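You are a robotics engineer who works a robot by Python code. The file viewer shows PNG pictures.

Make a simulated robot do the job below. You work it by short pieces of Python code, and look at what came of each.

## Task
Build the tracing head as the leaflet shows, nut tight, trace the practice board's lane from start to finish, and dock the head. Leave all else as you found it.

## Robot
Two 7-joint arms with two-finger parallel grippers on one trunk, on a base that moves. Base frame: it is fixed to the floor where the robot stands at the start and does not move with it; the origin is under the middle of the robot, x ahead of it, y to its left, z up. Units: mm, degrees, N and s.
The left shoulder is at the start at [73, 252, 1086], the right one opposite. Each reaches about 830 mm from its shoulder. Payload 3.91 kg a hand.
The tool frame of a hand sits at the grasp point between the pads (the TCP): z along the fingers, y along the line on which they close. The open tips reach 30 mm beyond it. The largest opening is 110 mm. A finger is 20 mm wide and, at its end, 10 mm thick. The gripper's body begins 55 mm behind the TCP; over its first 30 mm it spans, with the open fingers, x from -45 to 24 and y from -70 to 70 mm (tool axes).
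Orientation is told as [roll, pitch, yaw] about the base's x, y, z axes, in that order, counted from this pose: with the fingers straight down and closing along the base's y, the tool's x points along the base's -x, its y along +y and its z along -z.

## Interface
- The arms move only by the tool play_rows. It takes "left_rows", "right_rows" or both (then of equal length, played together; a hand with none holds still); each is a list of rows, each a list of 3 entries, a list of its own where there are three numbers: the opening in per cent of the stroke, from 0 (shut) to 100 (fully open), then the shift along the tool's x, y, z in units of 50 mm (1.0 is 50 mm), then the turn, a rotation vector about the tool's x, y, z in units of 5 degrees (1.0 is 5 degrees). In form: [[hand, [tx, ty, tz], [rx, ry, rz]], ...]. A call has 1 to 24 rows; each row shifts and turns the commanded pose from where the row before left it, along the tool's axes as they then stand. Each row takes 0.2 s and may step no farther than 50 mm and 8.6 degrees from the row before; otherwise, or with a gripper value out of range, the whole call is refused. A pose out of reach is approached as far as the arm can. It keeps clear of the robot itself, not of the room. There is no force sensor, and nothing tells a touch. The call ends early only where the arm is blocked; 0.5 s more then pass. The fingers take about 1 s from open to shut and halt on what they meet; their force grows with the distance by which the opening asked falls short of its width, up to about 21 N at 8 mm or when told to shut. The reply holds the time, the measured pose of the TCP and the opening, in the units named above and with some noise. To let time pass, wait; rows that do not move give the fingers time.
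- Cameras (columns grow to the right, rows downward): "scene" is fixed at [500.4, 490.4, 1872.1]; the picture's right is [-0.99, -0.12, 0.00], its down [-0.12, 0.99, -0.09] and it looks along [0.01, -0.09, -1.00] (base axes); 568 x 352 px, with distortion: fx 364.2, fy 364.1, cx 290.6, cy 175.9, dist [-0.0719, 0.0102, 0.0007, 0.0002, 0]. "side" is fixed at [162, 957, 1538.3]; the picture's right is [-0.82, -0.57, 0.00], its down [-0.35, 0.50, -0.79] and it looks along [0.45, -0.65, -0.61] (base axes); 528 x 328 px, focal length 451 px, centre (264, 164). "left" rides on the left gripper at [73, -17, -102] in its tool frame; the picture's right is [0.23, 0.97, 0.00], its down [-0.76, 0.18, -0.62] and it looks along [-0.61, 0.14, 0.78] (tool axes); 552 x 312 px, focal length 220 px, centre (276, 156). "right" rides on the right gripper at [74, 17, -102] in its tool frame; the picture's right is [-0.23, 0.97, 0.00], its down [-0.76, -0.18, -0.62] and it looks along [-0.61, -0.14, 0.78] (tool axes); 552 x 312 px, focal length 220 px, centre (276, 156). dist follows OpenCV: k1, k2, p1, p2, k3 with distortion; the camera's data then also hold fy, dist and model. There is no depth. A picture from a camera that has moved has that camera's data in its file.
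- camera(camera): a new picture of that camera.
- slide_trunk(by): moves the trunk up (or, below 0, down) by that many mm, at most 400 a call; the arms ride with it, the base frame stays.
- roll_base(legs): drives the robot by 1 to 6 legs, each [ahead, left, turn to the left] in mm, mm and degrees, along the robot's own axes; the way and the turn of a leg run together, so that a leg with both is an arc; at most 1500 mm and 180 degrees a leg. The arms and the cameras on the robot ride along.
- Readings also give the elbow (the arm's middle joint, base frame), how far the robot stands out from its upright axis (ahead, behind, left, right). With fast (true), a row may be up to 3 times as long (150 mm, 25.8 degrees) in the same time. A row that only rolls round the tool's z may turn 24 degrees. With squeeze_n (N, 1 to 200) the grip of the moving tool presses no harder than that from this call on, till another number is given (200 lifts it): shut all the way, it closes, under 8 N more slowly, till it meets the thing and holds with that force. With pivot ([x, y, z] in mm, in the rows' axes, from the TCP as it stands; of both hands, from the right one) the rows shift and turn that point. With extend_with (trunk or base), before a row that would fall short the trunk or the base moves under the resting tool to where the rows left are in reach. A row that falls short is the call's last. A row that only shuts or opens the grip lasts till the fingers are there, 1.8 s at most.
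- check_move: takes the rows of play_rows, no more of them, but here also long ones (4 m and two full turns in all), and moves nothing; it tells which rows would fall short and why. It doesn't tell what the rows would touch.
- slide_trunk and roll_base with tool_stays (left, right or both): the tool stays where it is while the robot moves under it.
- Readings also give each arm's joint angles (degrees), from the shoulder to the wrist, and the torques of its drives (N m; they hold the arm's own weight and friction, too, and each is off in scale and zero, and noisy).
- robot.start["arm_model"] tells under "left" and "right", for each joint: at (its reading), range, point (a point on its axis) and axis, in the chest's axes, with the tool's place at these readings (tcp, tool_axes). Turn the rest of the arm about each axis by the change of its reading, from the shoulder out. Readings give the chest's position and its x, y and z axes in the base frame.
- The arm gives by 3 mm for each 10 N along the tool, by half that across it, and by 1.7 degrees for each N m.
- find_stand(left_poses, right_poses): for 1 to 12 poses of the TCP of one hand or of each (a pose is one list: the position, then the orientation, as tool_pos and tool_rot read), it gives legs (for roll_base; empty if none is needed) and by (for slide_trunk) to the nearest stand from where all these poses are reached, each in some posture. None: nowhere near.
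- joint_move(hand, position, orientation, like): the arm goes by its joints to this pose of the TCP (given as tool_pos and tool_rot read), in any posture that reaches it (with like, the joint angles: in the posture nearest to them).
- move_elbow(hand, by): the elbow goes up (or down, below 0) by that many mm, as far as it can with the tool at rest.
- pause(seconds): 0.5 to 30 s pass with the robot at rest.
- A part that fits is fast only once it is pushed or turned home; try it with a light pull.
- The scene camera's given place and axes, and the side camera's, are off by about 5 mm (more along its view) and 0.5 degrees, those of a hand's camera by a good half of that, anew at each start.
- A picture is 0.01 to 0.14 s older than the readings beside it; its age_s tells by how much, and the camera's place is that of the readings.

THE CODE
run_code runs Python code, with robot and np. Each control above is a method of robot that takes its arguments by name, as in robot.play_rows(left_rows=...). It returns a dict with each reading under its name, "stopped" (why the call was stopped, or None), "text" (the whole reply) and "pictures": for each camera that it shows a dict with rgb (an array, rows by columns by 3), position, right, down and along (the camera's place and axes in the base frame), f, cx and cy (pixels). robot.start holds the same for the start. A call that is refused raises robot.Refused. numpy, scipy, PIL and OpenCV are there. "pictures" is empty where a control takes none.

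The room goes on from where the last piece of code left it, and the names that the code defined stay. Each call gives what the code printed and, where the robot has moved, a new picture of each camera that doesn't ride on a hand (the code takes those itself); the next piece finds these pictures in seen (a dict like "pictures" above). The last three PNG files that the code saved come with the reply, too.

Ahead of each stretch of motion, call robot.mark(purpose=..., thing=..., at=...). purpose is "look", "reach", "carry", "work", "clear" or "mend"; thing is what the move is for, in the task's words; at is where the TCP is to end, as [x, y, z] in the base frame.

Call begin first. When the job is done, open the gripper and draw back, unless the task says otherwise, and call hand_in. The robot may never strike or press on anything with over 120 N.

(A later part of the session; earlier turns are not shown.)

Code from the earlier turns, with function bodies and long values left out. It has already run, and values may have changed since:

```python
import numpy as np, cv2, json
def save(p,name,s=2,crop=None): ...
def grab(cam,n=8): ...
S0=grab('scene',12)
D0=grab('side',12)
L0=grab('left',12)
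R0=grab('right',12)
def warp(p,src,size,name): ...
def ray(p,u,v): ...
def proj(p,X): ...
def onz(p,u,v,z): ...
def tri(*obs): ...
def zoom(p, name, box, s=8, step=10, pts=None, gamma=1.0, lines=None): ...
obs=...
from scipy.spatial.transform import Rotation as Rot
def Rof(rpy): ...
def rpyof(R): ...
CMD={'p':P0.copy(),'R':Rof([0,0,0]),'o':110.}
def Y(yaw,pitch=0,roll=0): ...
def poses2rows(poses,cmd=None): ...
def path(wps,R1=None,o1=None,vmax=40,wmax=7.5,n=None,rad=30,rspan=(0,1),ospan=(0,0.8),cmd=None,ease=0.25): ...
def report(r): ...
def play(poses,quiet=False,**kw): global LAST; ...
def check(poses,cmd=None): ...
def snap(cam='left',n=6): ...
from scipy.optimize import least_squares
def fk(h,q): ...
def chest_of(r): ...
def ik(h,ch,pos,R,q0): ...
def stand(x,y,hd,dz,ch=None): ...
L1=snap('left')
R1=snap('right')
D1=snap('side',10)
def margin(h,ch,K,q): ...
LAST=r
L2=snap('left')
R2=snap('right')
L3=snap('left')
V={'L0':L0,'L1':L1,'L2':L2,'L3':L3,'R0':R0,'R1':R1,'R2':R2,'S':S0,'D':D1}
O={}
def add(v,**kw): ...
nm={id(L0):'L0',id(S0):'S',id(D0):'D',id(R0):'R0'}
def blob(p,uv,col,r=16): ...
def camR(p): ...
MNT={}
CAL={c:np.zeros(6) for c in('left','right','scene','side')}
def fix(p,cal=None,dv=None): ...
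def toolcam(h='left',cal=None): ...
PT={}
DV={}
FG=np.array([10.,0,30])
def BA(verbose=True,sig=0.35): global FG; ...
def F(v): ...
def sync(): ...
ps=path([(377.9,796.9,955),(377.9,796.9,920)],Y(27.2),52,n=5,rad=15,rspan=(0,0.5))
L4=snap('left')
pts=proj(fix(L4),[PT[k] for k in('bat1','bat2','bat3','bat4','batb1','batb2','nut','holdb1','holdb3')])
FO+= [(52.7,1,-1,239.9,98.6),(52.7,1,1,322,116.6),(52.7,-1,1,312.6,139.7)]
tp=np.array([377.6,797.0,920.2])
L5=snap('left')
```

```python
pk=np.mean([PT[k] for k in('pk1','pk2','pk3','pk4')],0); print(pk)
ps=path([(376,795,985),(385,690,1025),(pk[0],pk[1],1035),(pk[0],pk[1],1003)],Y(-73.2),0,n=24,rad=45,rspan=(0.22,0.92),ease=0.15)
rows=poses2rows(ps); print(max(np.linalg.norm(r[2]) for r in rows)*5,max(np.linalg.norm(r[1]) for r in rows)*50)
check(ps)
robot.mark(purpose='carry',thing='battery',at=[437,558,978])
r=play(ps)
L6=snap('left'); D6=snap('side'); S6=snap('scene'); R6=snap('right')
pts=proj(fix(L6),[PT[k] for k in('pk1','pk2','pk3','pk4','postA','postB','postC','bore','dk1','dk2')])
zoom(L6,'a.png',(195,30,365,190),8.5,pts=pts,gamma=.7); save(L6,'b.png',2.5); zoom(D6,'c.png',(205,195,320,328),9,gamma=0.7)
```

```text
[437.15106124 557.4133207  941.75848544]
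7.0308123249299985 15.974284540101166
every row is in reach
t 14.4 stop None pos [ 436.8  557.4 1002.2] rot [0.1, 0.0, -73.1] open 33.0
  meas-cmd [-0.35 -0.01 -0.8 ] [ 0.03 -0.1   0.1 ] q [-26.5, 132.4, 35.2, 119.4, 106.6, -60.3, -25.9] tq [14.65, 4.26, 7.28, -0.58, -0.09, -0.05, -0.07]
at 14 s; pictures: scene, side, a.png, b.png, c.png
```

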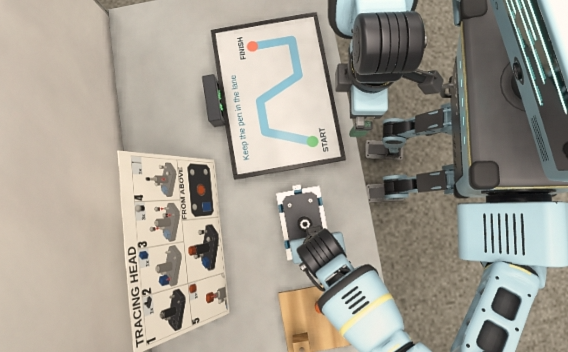

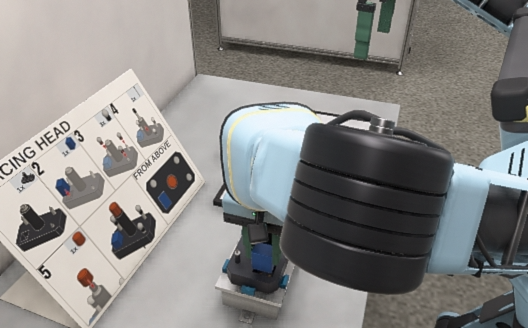

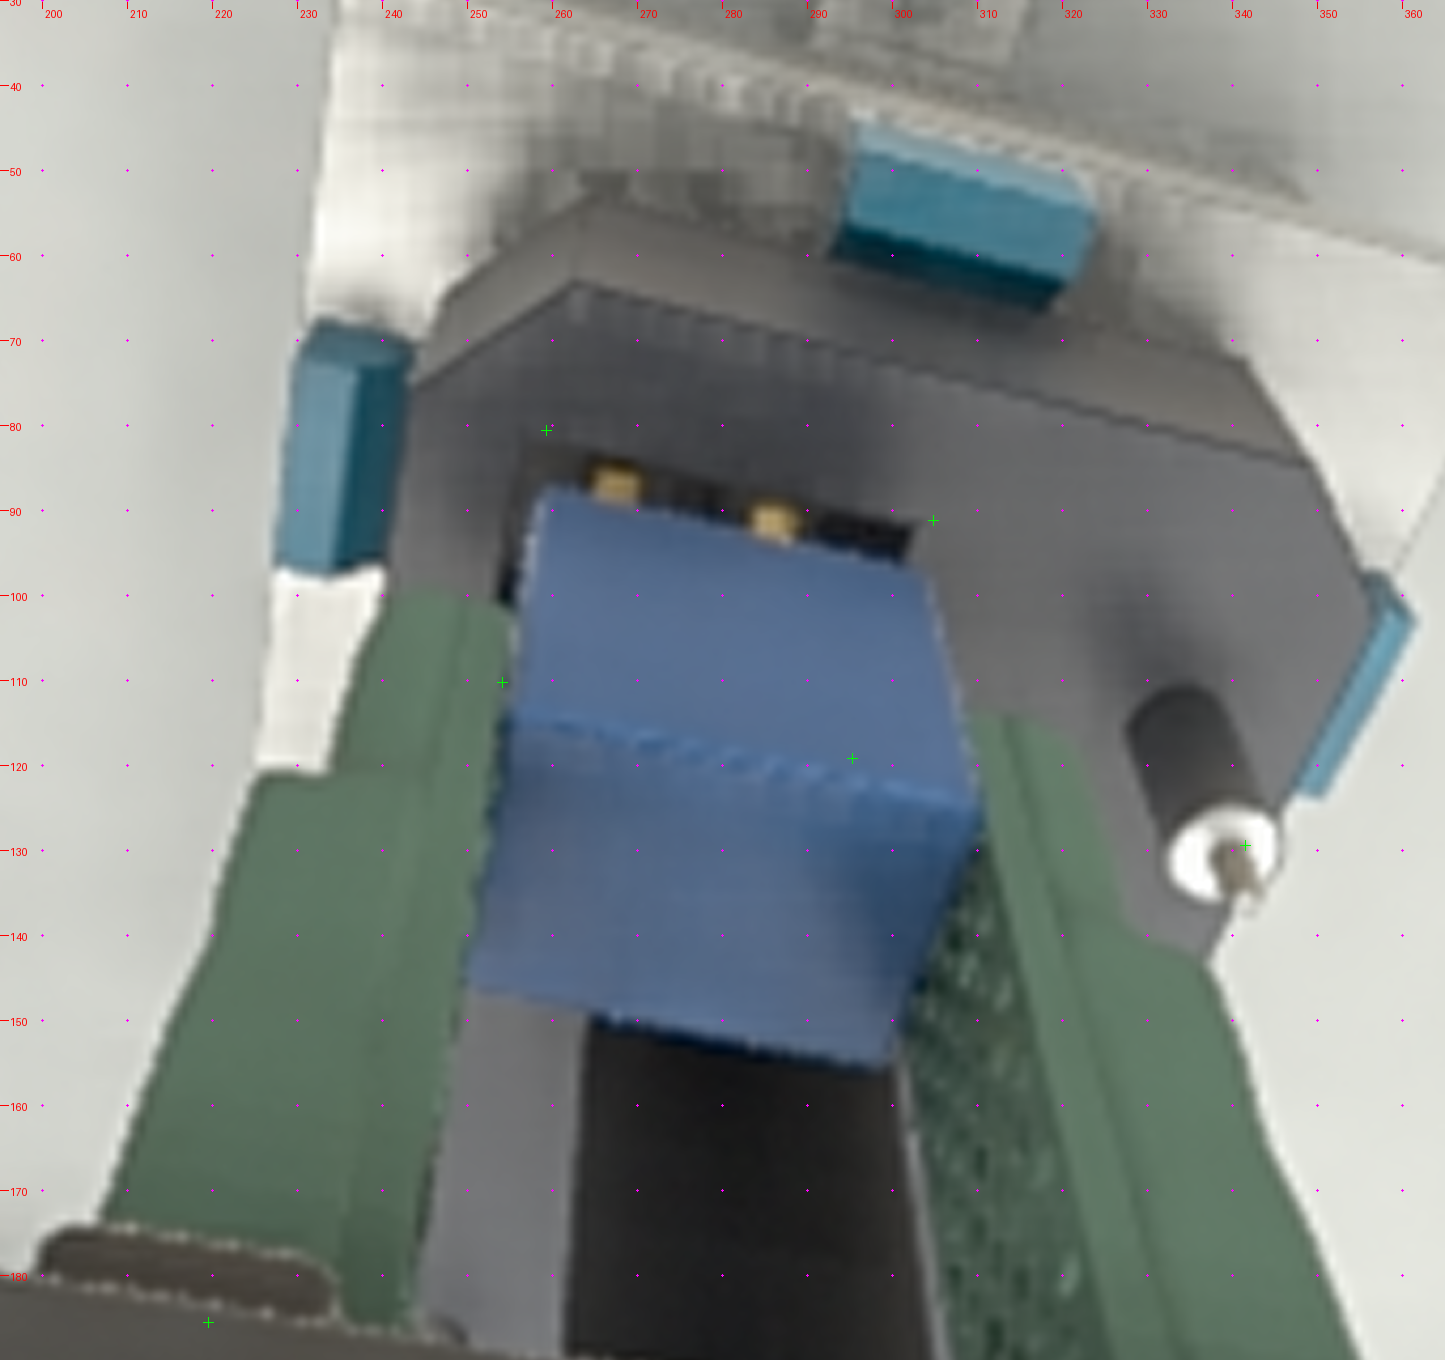

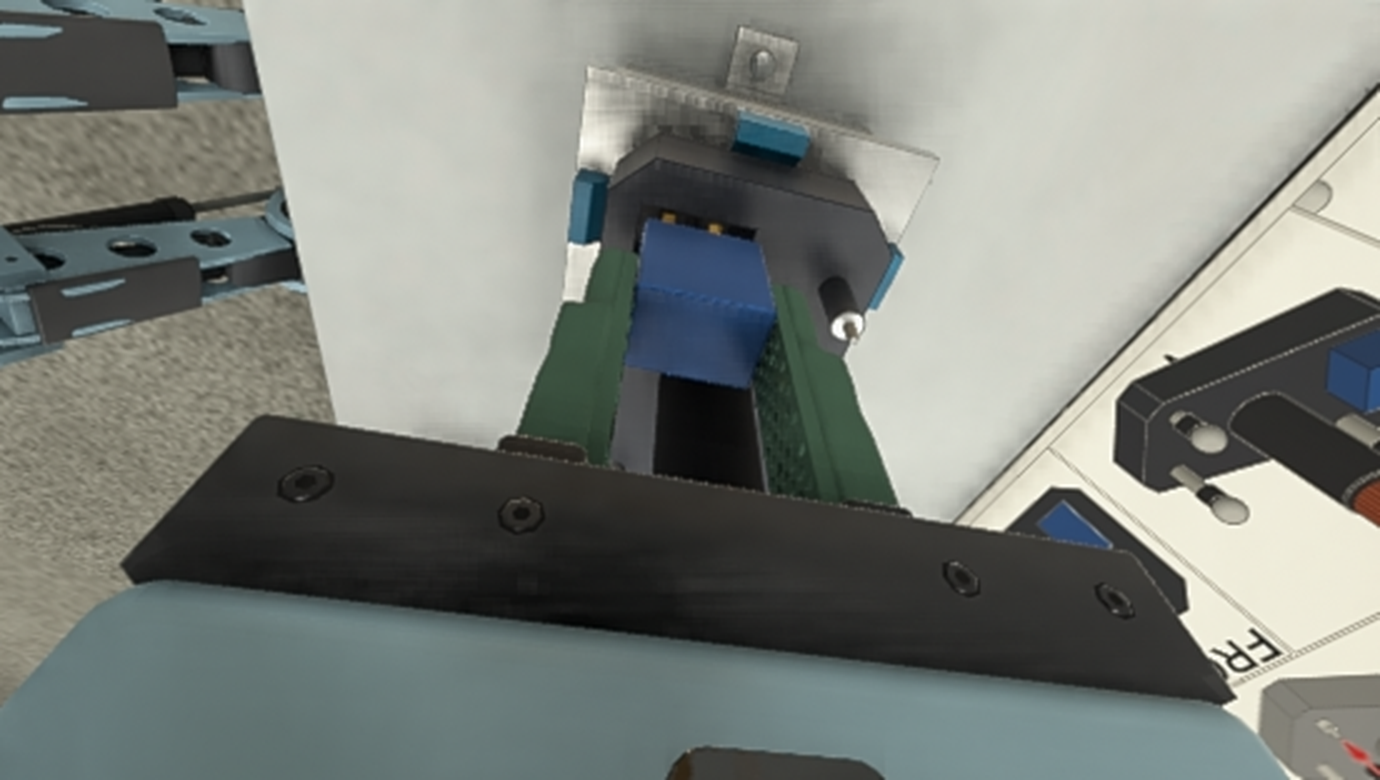

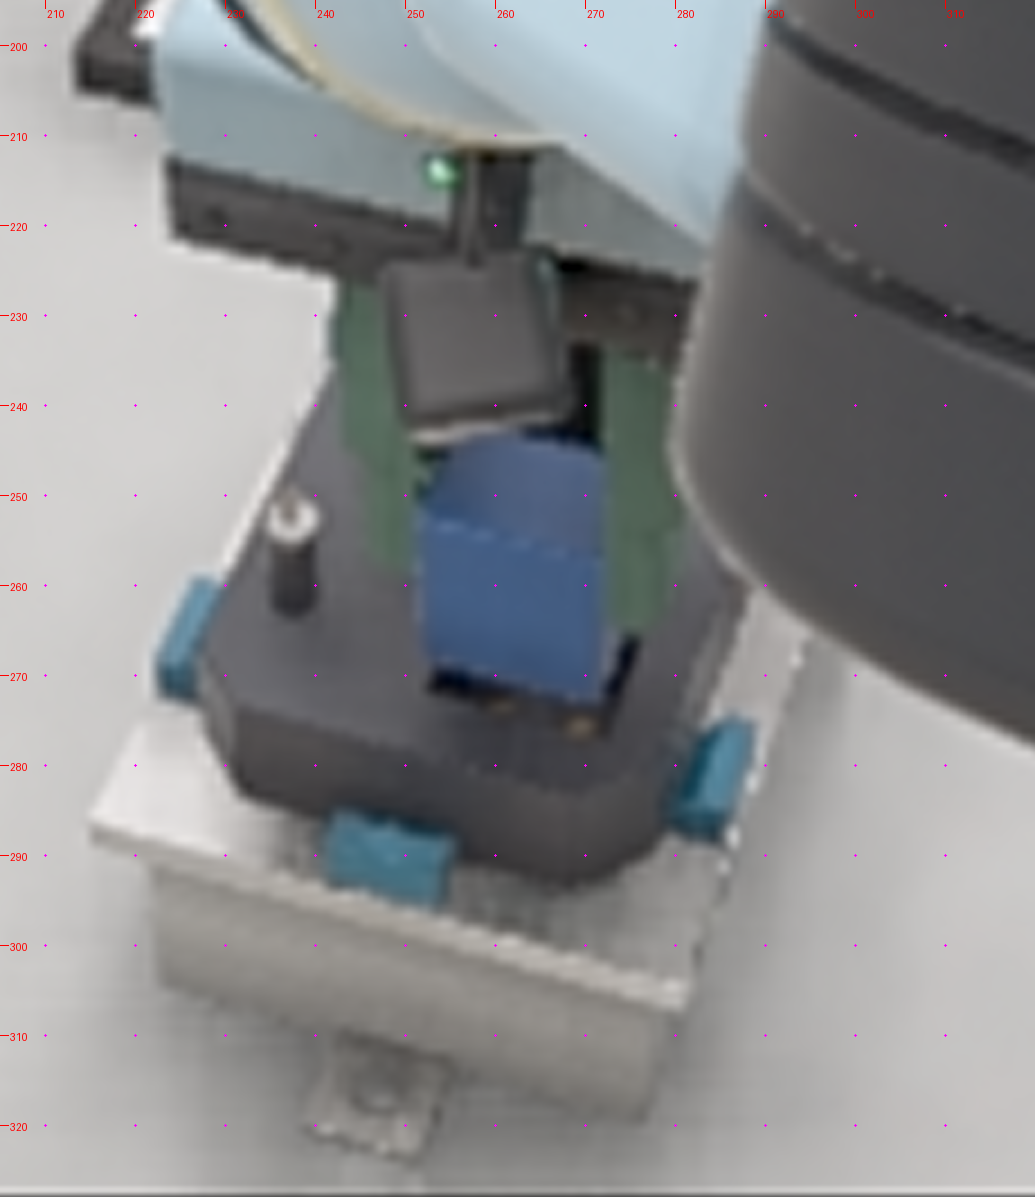

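```python
V['L6']=L6
zoom(L6,'a.png',(245,72,315,107),20,step=5,gamma=.5)
zoom(L6,'b.png',(222,0,385,75),9,step=5,gamma=1.3)
add('L6',pk2=(256.8,81.6),pk3=(302.8,91.8),postC=(338.8,130.4),dk2=(235.4,27.3))
add('D',dk2=(281.5,305.3),dk3=(215,286))
add('L6',dk3=(375.5,63.3)); add('S',dk3=(287.6,260.2),dk2=(331.6,252.4),dk1=(319.2,186),dk4=(276,193.6))
add('L2',dk3=(194.3,88))
BA()
```

```text
left [-3.77  0.49  0.89  0.08  0.03 -0.13] +- [0.43 0.27 1.03 0.07 0.1  0.08]
right [-0.49  0.65 -1.51 -0.04  0.    0.39] +- [1.59 1.64 1.54 0.17 0.18 0.14]
scene [-3.05  1.76 -2.11 -0.4  -0.37 -0.15] +- [3.46 2.44 1.59 0.14 0.21 0.09]
side [ 0.4   3.04 -1.99 -0.45  0.1  -0.18] +- [2.35 1.74 2.99 0.16 0.2  0.11]
finger [ 9.59  1.17 30.04] rms 0.6
L0 [ 0.2   0.01  0.35  0.   -0.05 -0.04]
L1 [-0.31 -0.64 -0.47 -0.12  0.21  0.01]
L2 [ 0.33  0.31 -0.17  0.08 -0.05  0.07]
L3 [-0.31 -0.39 -0.07 -0.01  0.02 -0.  ]
R0 [ 0.08  0.09  0.15  0.05 -0.05 -0.  ]
R1 [-0.15 -0.13 -0.13 -0.06  0.08 -0.  ]
R2 [ 0.07  0.06  0.    0.01 -0.01 -0.01]
L4 [-0.1   0.29  0.14  0.   -0.   -0.  ]
L6 [ 0.18  0.13  0.14  0.01 -0.01 -0.02]
ball1 [344.7 692.8 888.6] [0.4 0.6 1.5]
ball2 [328.8 745.7 888.3] [0.4 0.7 1.5]
ball3 [313.1 798.1 888.8] [0.4 0.5 1.4]
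bat1 [374.8 776.3 908.4] [0.4 0.4 1.3]
bat2 [359.6 805.6 908.6] [0.4 0.5 1.4]
bat3 [379.6 815.7 909.6] [0.5 0.5 1.3]
bat4 [394.7 786.3 909.6] [0.5 0.4 1.3]
batb1 [374.1 775.8 872.6] [0.5 0.4 1.5]
batb2 [359.6 805.3 870.8] [0.4 0.5 1.5]
bd1 [381.9 322.5 873.4] [0.7 0.9 2.1]
bd2 [661.  404.7 870.3] [1.  0.7 1.7]
bd3 [781.8   1.2 871.3] [2.1 2.6 3.4]
bd4 [501.7 -80.1 874.9] [1.5 1.8 3.3]
bore [ 466.2  514.6 1026.6] [0.5 0.4 1.2]
dk1 [436.3 413.7 914.9] [0.6 0.5 1.4]
dk2 [385.9 582.2 915.5] [0.4 0.3 1.3]
dk3 [495.8 615.6 915.4] [0.8 0.4 1.7]
finish [668.1  30.  871.1] [1.3 1.3 1.8]
hold1 [421.5 804.4 933.8] [0.5 0.5 1.3]
hold2 [458.9 815.3 934.1] [0.6 0.5 1.3]
hold3 [410.2 842.4 933.6] [0.6 0.7 1.4]
holdb1 [421.4 804.3 870.7] [0.6 0.5 1.4]
holdb3 [409.8 841.9 870.6] [0.6 0.7 1.5]
nut [395.  729.8 894.2] [0.4 0.3 1.2]
pentop [ 434.3  828.2 1044.5] [0.8 0.9 1.5]
pk1 [423.1 540.2 943. ] [0.5 0.4 1.3]
pk2 [415.5 563.7 943.7] [0.4 0.3 1.2]
pk3 [449.  573.9 943.2] [0.4 0.3 1.2]
pk4 [455.9 550.  943.2] [0.5 0.4 1.2]
postA [456.2 456.  948.8] [0.5 0.4 1.3]
postB [506.9 474.4 964.7] [0.8 0.5 1.6]
postC [481.8 569.4 965.1] [0.4 0.3 1.2]
start [465.  288.8 870.8] [0.7 0.6 1.4]
tray1 [319.8 655.2 866.5] [0.5 1.2 2.6]
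tray2 [271.8 816.6 868.5] [0.5 1.5 2. ]
tray4 [511.3 711.2 868.1] [0.9 0.4 1.4]
resid D dk2 [-0.5 -0.8]
at 14 s; pictures: a.png, b.png
```

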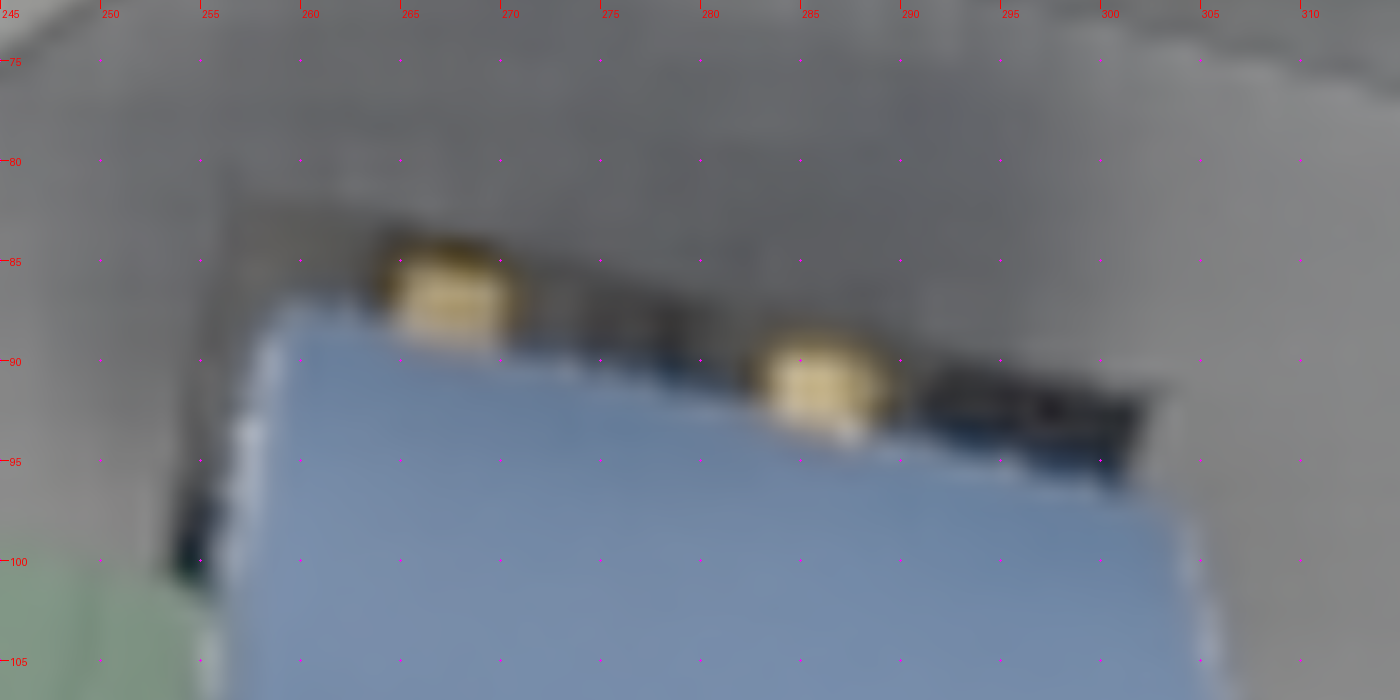

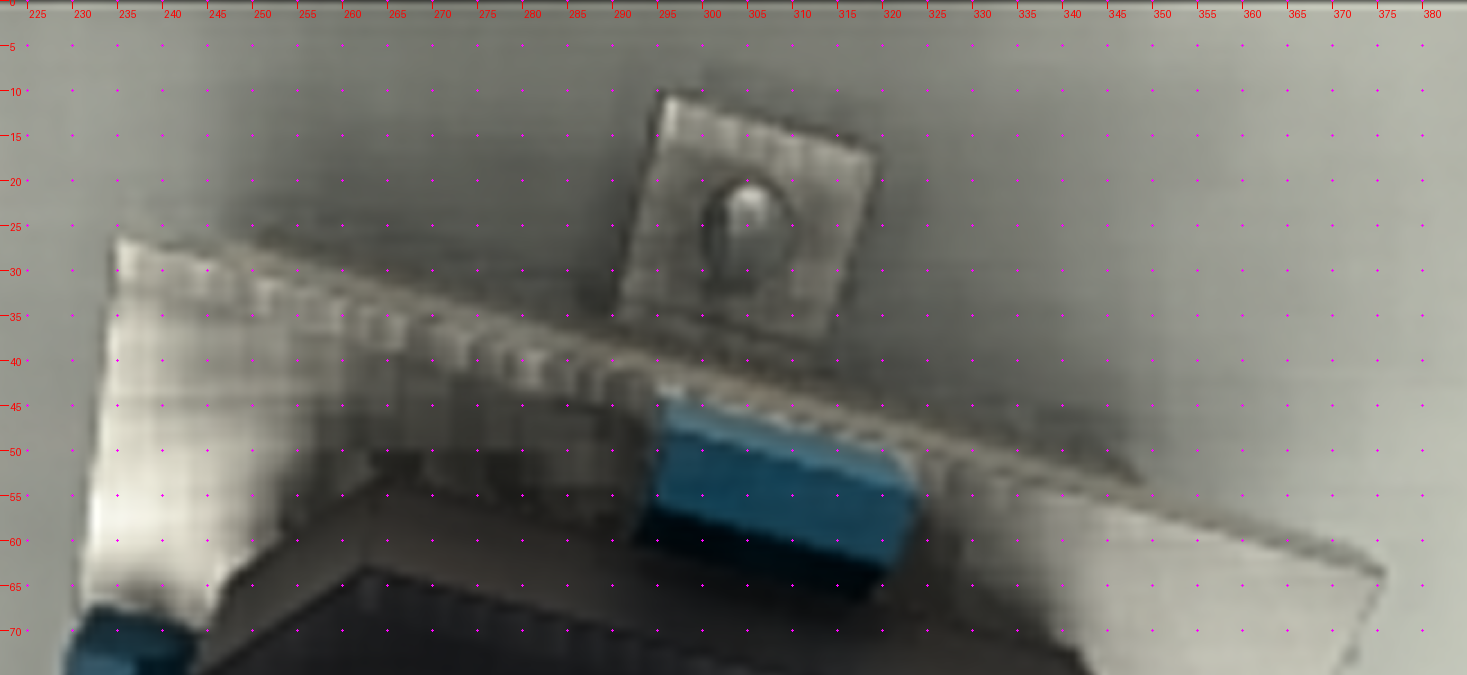

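```python
f6=F('L6'); tc=toolcam()
def ontool(u,v,z): return onz(toolcam(),u,v,z)
bb=[ontool(258.9,87.55,49.4),ontool(303.9,97.5,49.4)]; bt=[ontool(*uv,11.5) for uv in[(254.6,113.2),(310.3,124.4),(299.7,155.2),(249.6,145.8)]]
print(np.round(bb,2),np.round(bt,2),np.mean(bt,0))
T=lambda f,X: f['tR'].T@(np.array(X)-f['tp'])
print([T(f6,PT[k]).round(2) for k in('pk1','pk2','pk3','pk4')])
print([T(f6,onz(f6,*uv,943.3)).round(2) for uv in[(256.5,81.6),(302.8,91.6)]])
print('pocket floor',[onz(F('L0'),321.3,129.3,z).round(1) for z in(926,928,930)],PT['pk4'])
print('side',[onz(fix(D6),*uv,f6['tp'][2]-49.4).round(1) for uv in[(252.3,268.4),(271.5,273.3)]],[ (f6['tp']+f6['tR']@b).round(1) for b in bb],[onz(fix(D6),*uv,943.3).round(1) for uv in[(252.3,271.7),(272.3,277)]])
```

```text
[[ 11.86 -16.76  49.4 ]
 [ 12.09  16.19  49.4 ]] [[ 11.64 -16.83  11.5 ]
 [ 11.97  16.24  11.5 ]
 [-11.52  16.97  11.5 ]
 [-11.55 -16.02  11.5 ]] [ 0.13724423  0.090414   11.5       ]
[array([-12.47, -18.37,  59.37]), array([ 12.21, -18.86,  58.64]), array([12.26, 16.17, 59.14]), array([-12.57,  15.9 ,  59.22])]
[array([ 12.06, -19.18,  59.  ]), array([12.58, 16.16, 59.03])]
pocket floor [array([454.6, 554.1, 926. ]), array([453.5, 553.3, 928. ]), array([452.4, 552.6, 930. ])] [455.91963713 550.01706661 943.16358362]
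side [array([448.3, 574.1, 952.9]), array([417. , 564.4, 952.9])] [array([417.6, 564. , 952.9]), array([449. , 573.7, 952.9])] [array([449. , 573.3, 943.3]), array([415.9, 563.4, 943.3])]
at 14 s; pictures: none, as the robot has not moved
```

```python
def depth(v,uv,k):
    o,d=ray(F(v),*uv); t=(PT[k][:2]-o[:2])@d[:2]/(d[:2]@d[:2]); return (o+t*d).round(1)
print(depth('L2',(154.2,54.9),'pk4'),depth('R2',(435.5,32.5),'pk3'))
tgt=f6['tp']+f6['tR']@np.array([-0.25,-1.4,0]); print(tgt)
c=tgt[:2]+np.array([0.15,0.0])
robot.mark(purpose='carry',thing='battery',at=[c[0],c[1],976])
r=play([(np.r_[c,z],Y(-73.2),0) for z in(999,995.5,992,988,984)])
L7=snap('left'); zoom(L7,'a.png',(215,60,365,180),9,gamma=.7)
```

```text
[455.9 550.  927.6] [448.4 574.1 925.5]
[ 435.70764198  556.88593861 1002.3408386 ]
t 15.7 stop None pos [435.5 556.3 986.8] rot [0.1, 0.2, -73.2] open 33.0
  meas-cmd [-0.36 -0.59  2.8 ] [ 0.22 -0.04 -0.  ] q [-28.7, 133.4, 34.4, 119.6, 104.4, -58.1, -24.3] tq [13.13, 4.09, 6.89, -0.32, -0.12, 0.36, -0.07]
at 16 s; pictures: scene, side, a.png
```

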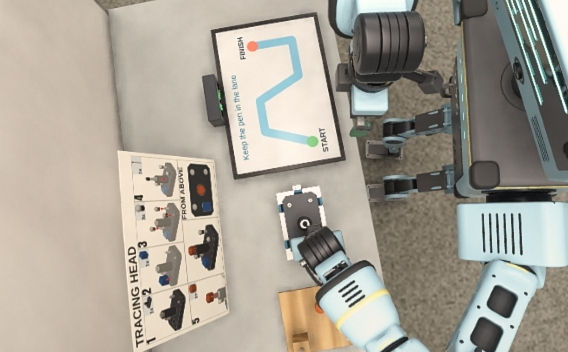

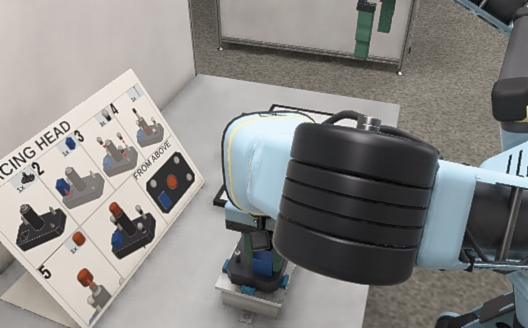

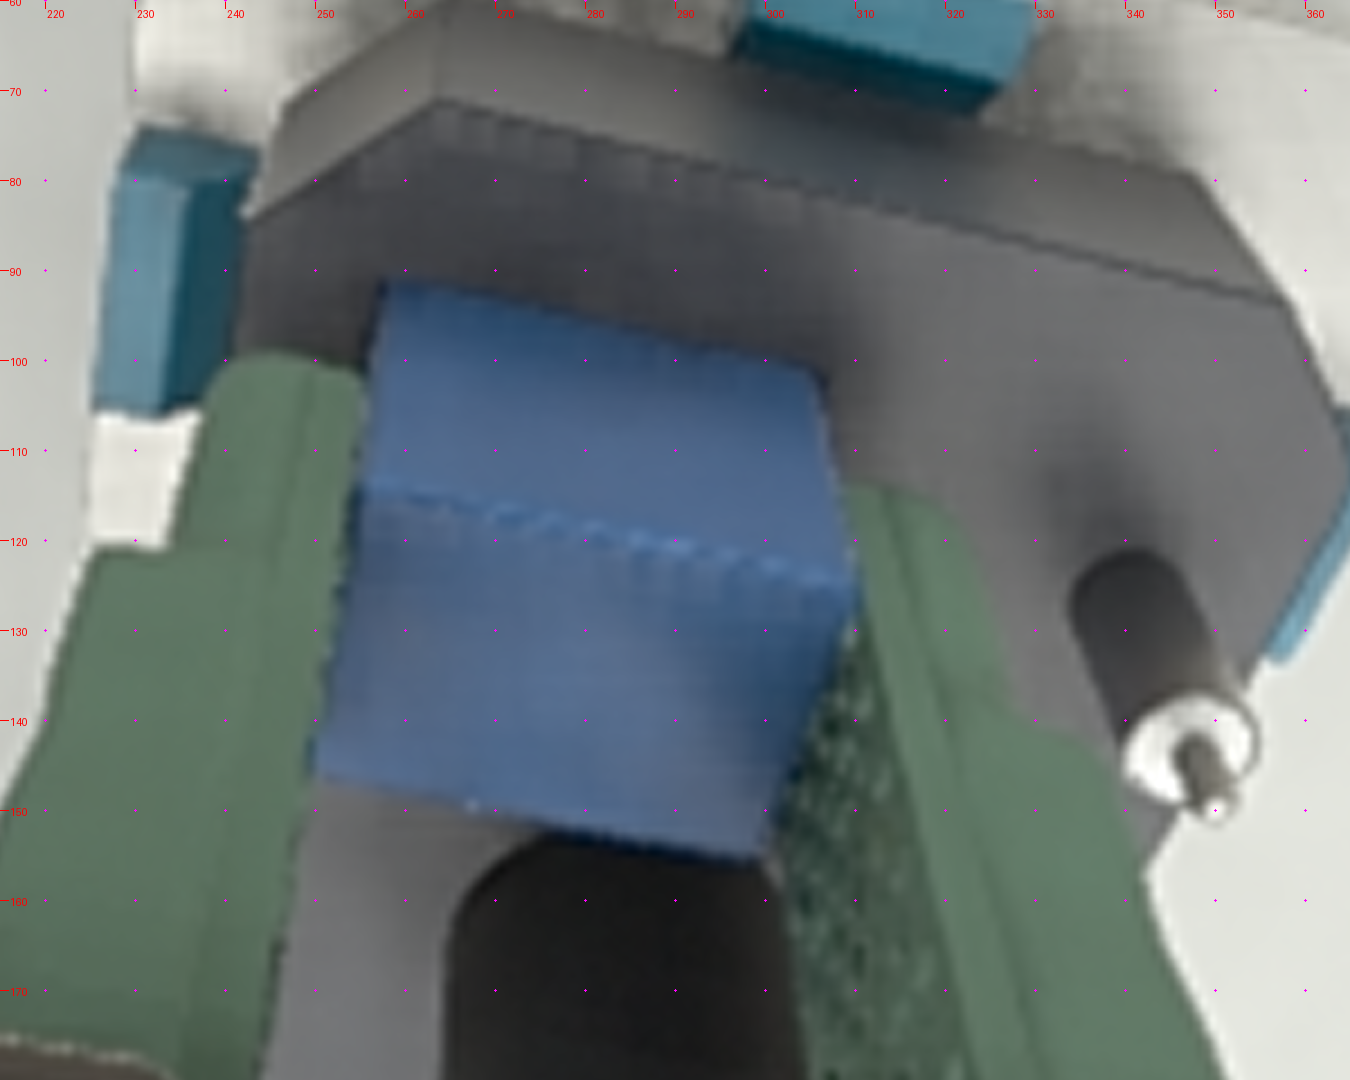

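```python
robot.mark(purpose='work',thing='battery',at=[c[0],c[1],976])
r=play([(np.r_[c,z],Y(-73.2),0) for z in(981,978,975,973)])
L8=snap('left'); zoom(L8,'a.png',(215,60,365,180),9,gamma=.7); D8=snap('side'); zoom(D8,'c.png',(205,215,320,328),9,gamma=0.7)
```

```text
t 16.8 stop None pos [436.1 556.4 976.8] rot [0.4, 0.2, -73.4] open 33.0
  meas-cmd [ 0.24 -0.49  3.8 ] [ 0.31 -0.33 -0.2 ] q [-29.6, 133.6, 34.0, 119.7, 103.1, -56.9, -23.5] tq [10.69, 4.3, 5.53, 0.58, 0.26, 0.42, -0.09]
at 17 s; pictures: scene, side, a.png, c.png
```

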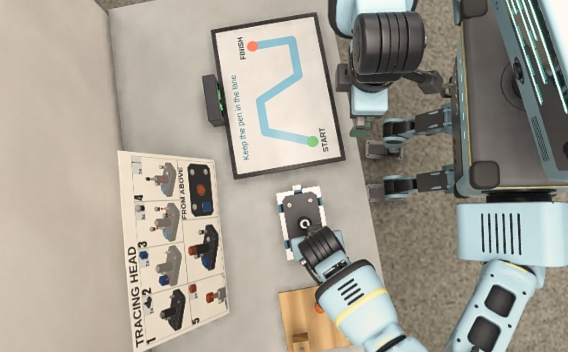

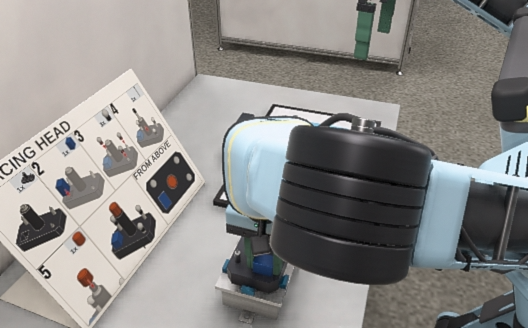

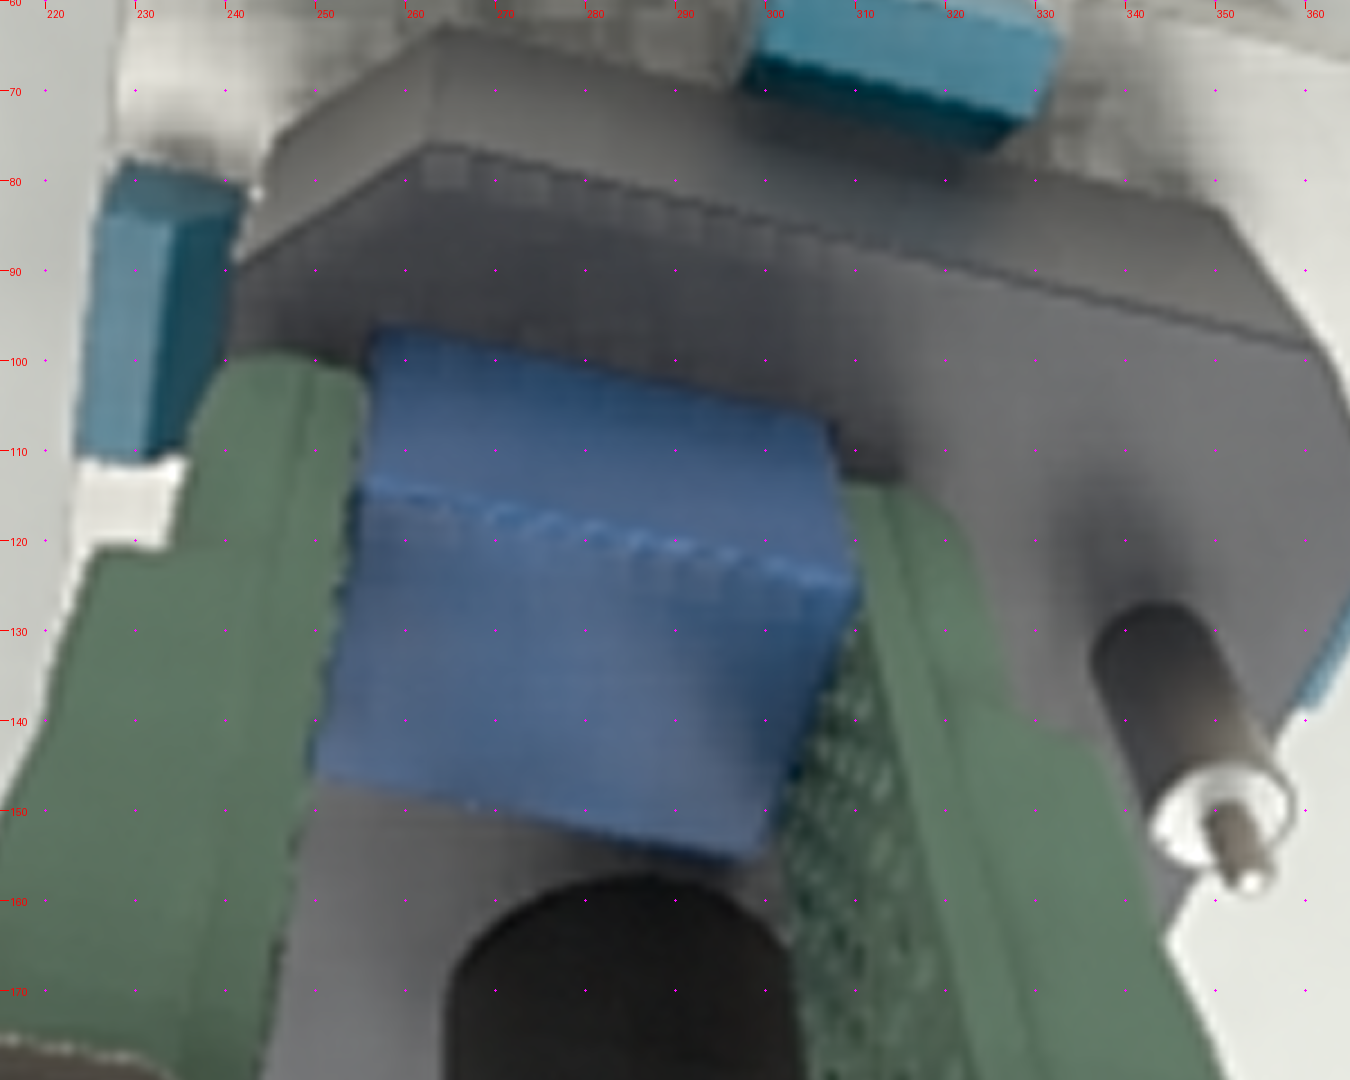

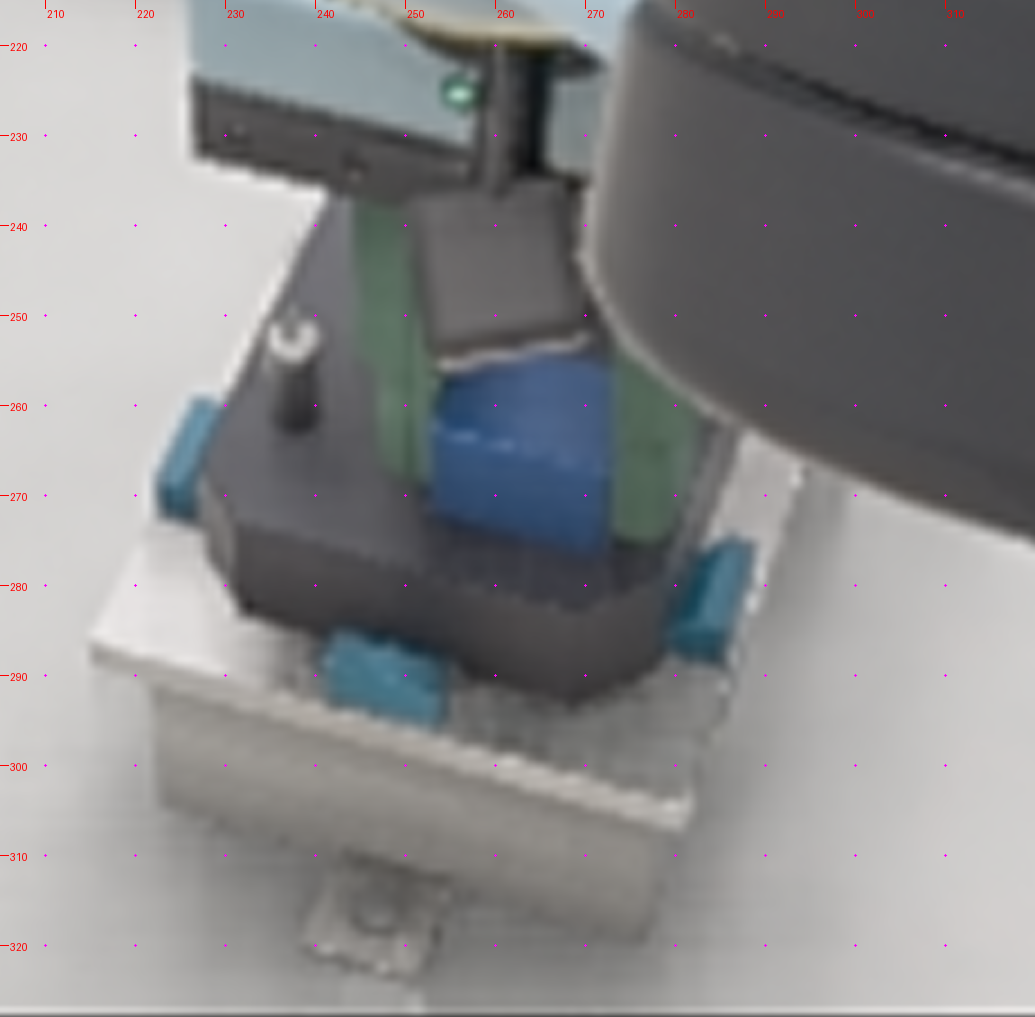

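```python
r=play([(np.r_[c,z],Y(-73.2),0) for z in(971,969)])
L9=snap('left'); zoom(L9,'a.png',(215,60,365,180),9,gamma=.7)
def shift(a,b,box):
    x0,y0,x1,y1=box; A=a['rgb'].mean(2).astype(np.float32); B=b['rgb'].mean(2).astype(np.float32)
    W=np.float32([[1,0,x0],[0,1,y0]])
    try: cc,W=cv2.findTransformECC(A[y0:y1,x0:x1],B,W,cv2.MOTION_TRANSLATION,(3,100,1e-6),None,1)
    except Exception as e: return None
    return (W[:,2]-[x0,y0]).round(2),round(cc,3)
print('post',shift(L8,L9,(346,140,364,162)),'edge',shift(L8,L9,(245,62,290,88)),'battery',shift(L8,L9,(252,108,312,130)))
```

```text
t 17.4 stop None pos [436.1 556.5 976.6] rot [0.4, 0.1, -73.3] open 33.0
  meas-cmd [ 0.24 -0.39  7.6 ] [ 0.21 -0.35 -0.1 ] q [-29.8, 133.5, 34.0, 119.6, 103.2, -56.8, -23.7] tq [7.85, 3.34, 3.35, 0.64, 0.09, 0.42, -0.14]
post (array([0.22, 0.54]), 0.987) edge (array([-0.04,  0.21]), 0.989) battery (array([-0.09,  0.38]), 0.959)
at 17 s; pictures: scene, side, a.png
```

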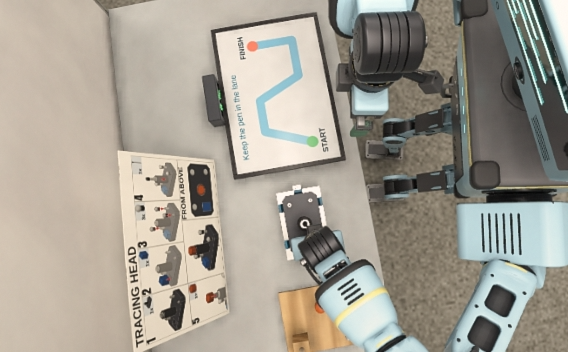

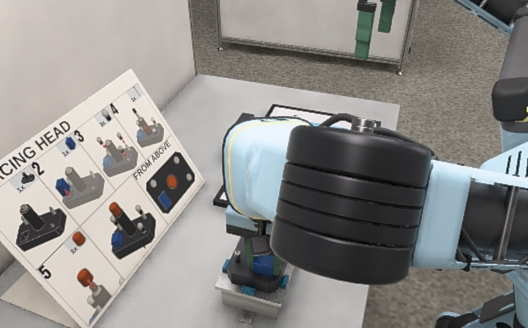

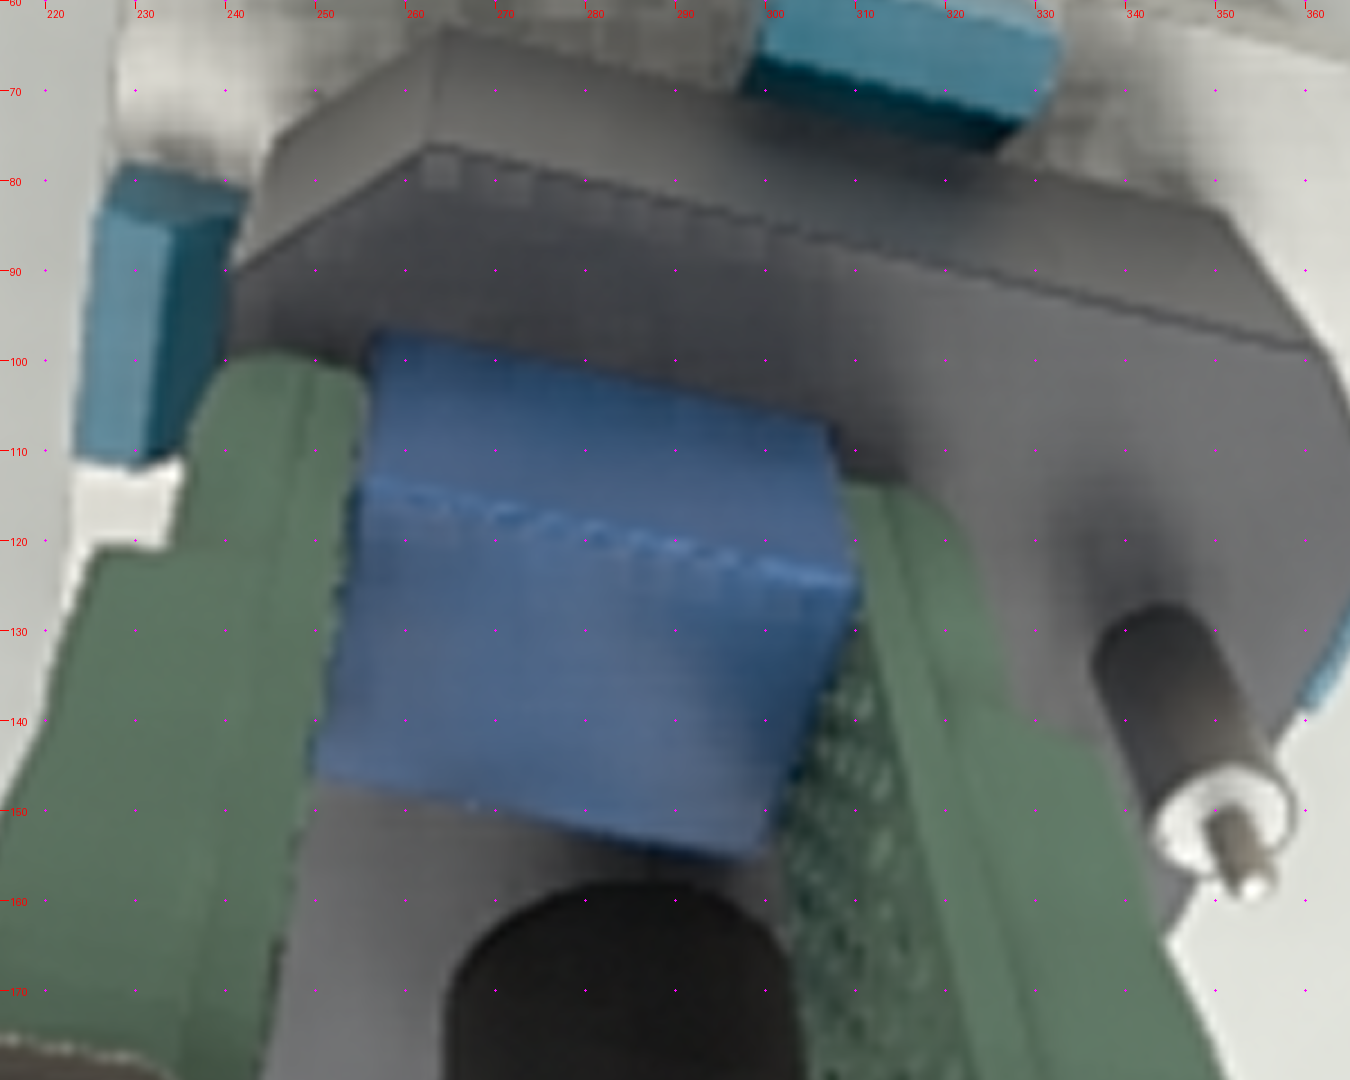

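```python
r=play([(np.r_[c,z],Y(-73.2),0) for z in(974,977,978.8)])
L10=snap('left'); zoom(L10,'a.png',(215,60,365,180),9,gamma=.7)
print('post',shift(L8,L10,(346,140,364,162)),'edge',shift(L8,L10,(245,62,290,88)),'battery',shift(L8,L10,(252,108,312,130)),'rim',shift(L8,L10,(256,90,310,110)),'dock',shift(L8,L10,(222,76,238,114)))
```

```text
t 18.3 stop None pos [436.1 557.1 976.8] rot [0.3, 0.0, -73.3] open 33.0
  meas-cmd [ 0.24  0.21 -2.  ] [ 0.09 -0.29 -0.1 ] q [-29.4, 133.4, 33.9, 120.0, 103.3, -57.0, -23.5] tq [15.31, 4.4, 7.71, -0.12, 0.24, -0.27, -0.07]
post (array([-0.02,  0.91]), 0.993) edge (array([-0.23,  0.36]), 0.975) battery (array([0.06, 0.16]), 0.95) rim (array([ 0.08, -0.04]), 0.982) dock (array([0.67, 0.61]), 0.971)
at 18 s; pictures: scene, side, a.png
```

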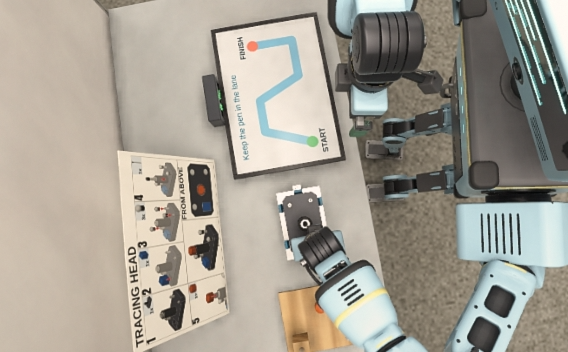

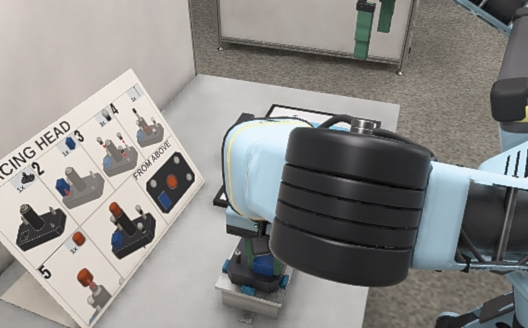

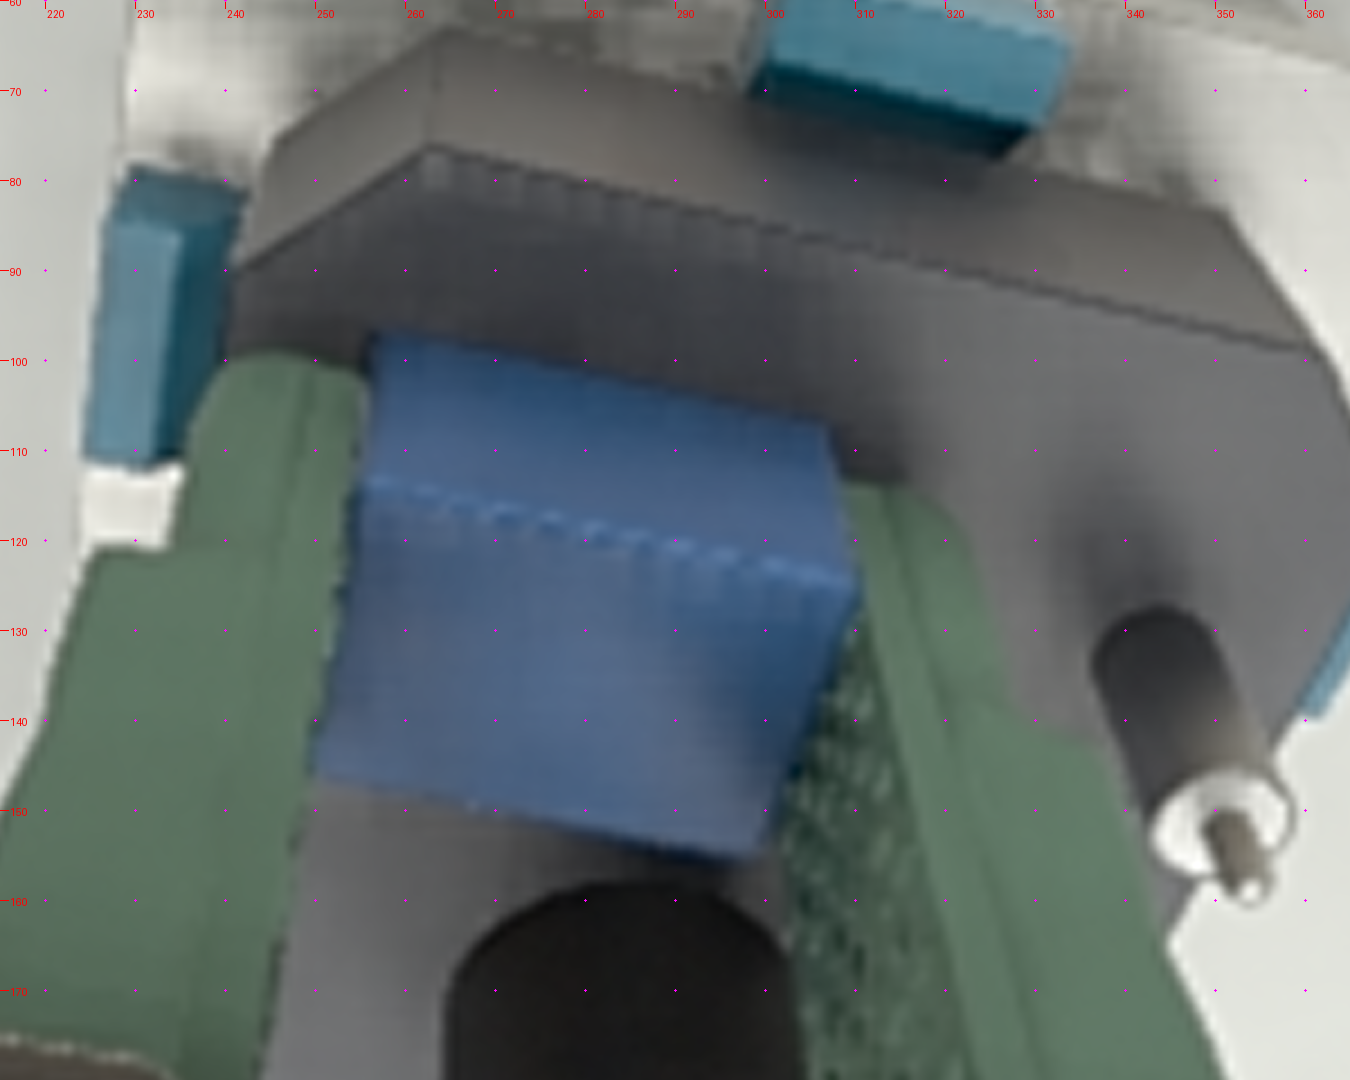

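```python
robot.mark(purpose='clear',thing='battery',at=[c[0],c[1],1020])
ps=[(np.r_[c,977],Y(-73.2),41),(np.r_[c,977],Y(-73.2),41)]+path([np.r_[c,1012]],None,41,n=3,cmd=dict(p=np.r_[c,977],R=Y(-73.2),o=41),ease=0.01)
cm=dict(p=ps[-1][0],R=ps[-1][1],o=41)
b=PT['ball1']; YH=16.8
ps2=path([np.r_[c,1035],(b[0],b[1],1010),(b[0],b[1],b[2]+22)],Y(YH),36,n=19,rad=40,rspan=(0.08,0.85),cmd=cm,ease=0.15)
print(max(np.linalg.norm(r[2]) for r in poses2rows(ps+ps2))*5); check(ps+ps2)
r=play(ps,quiet=True)
robot.mark(purpose='reach',thing='marker ball 1',at=[b[0],b[1],b[2]+22])
r=play(ps2)
L11=snap('left'); V['L11']=L11; D11=snap('side'); S11=snap('scene'); R11=snap('right')
zoom(L11,'a.png',(225,80,335,165),12,step=5,pts=proj(fix(L11),[PT['ball1']]),gamma=.8); save(L11,'b.png',2.5); zoom(R11,'c.png',(330,0,460,95),11,gamma=0.7)
```

```text
7.237344698645035
every row is in reach
t 23.8 stop None pos [344.4 693.5 912.4] rot [0.2, 0.0, 16.8] open 36.2
  meas-cmd [-0.31  0.74  1.82] [0.19 0.06 0.  ] q [-9.8, 101.3, 7.3, 123.5, 84.8, -65.0, 48.8] tq [9.26, 10.18, 7.57, 1.6, -0.07, 0.01, -0.08]
at 24 s; pictures: scene, side, a.png, b.png, c.png
```

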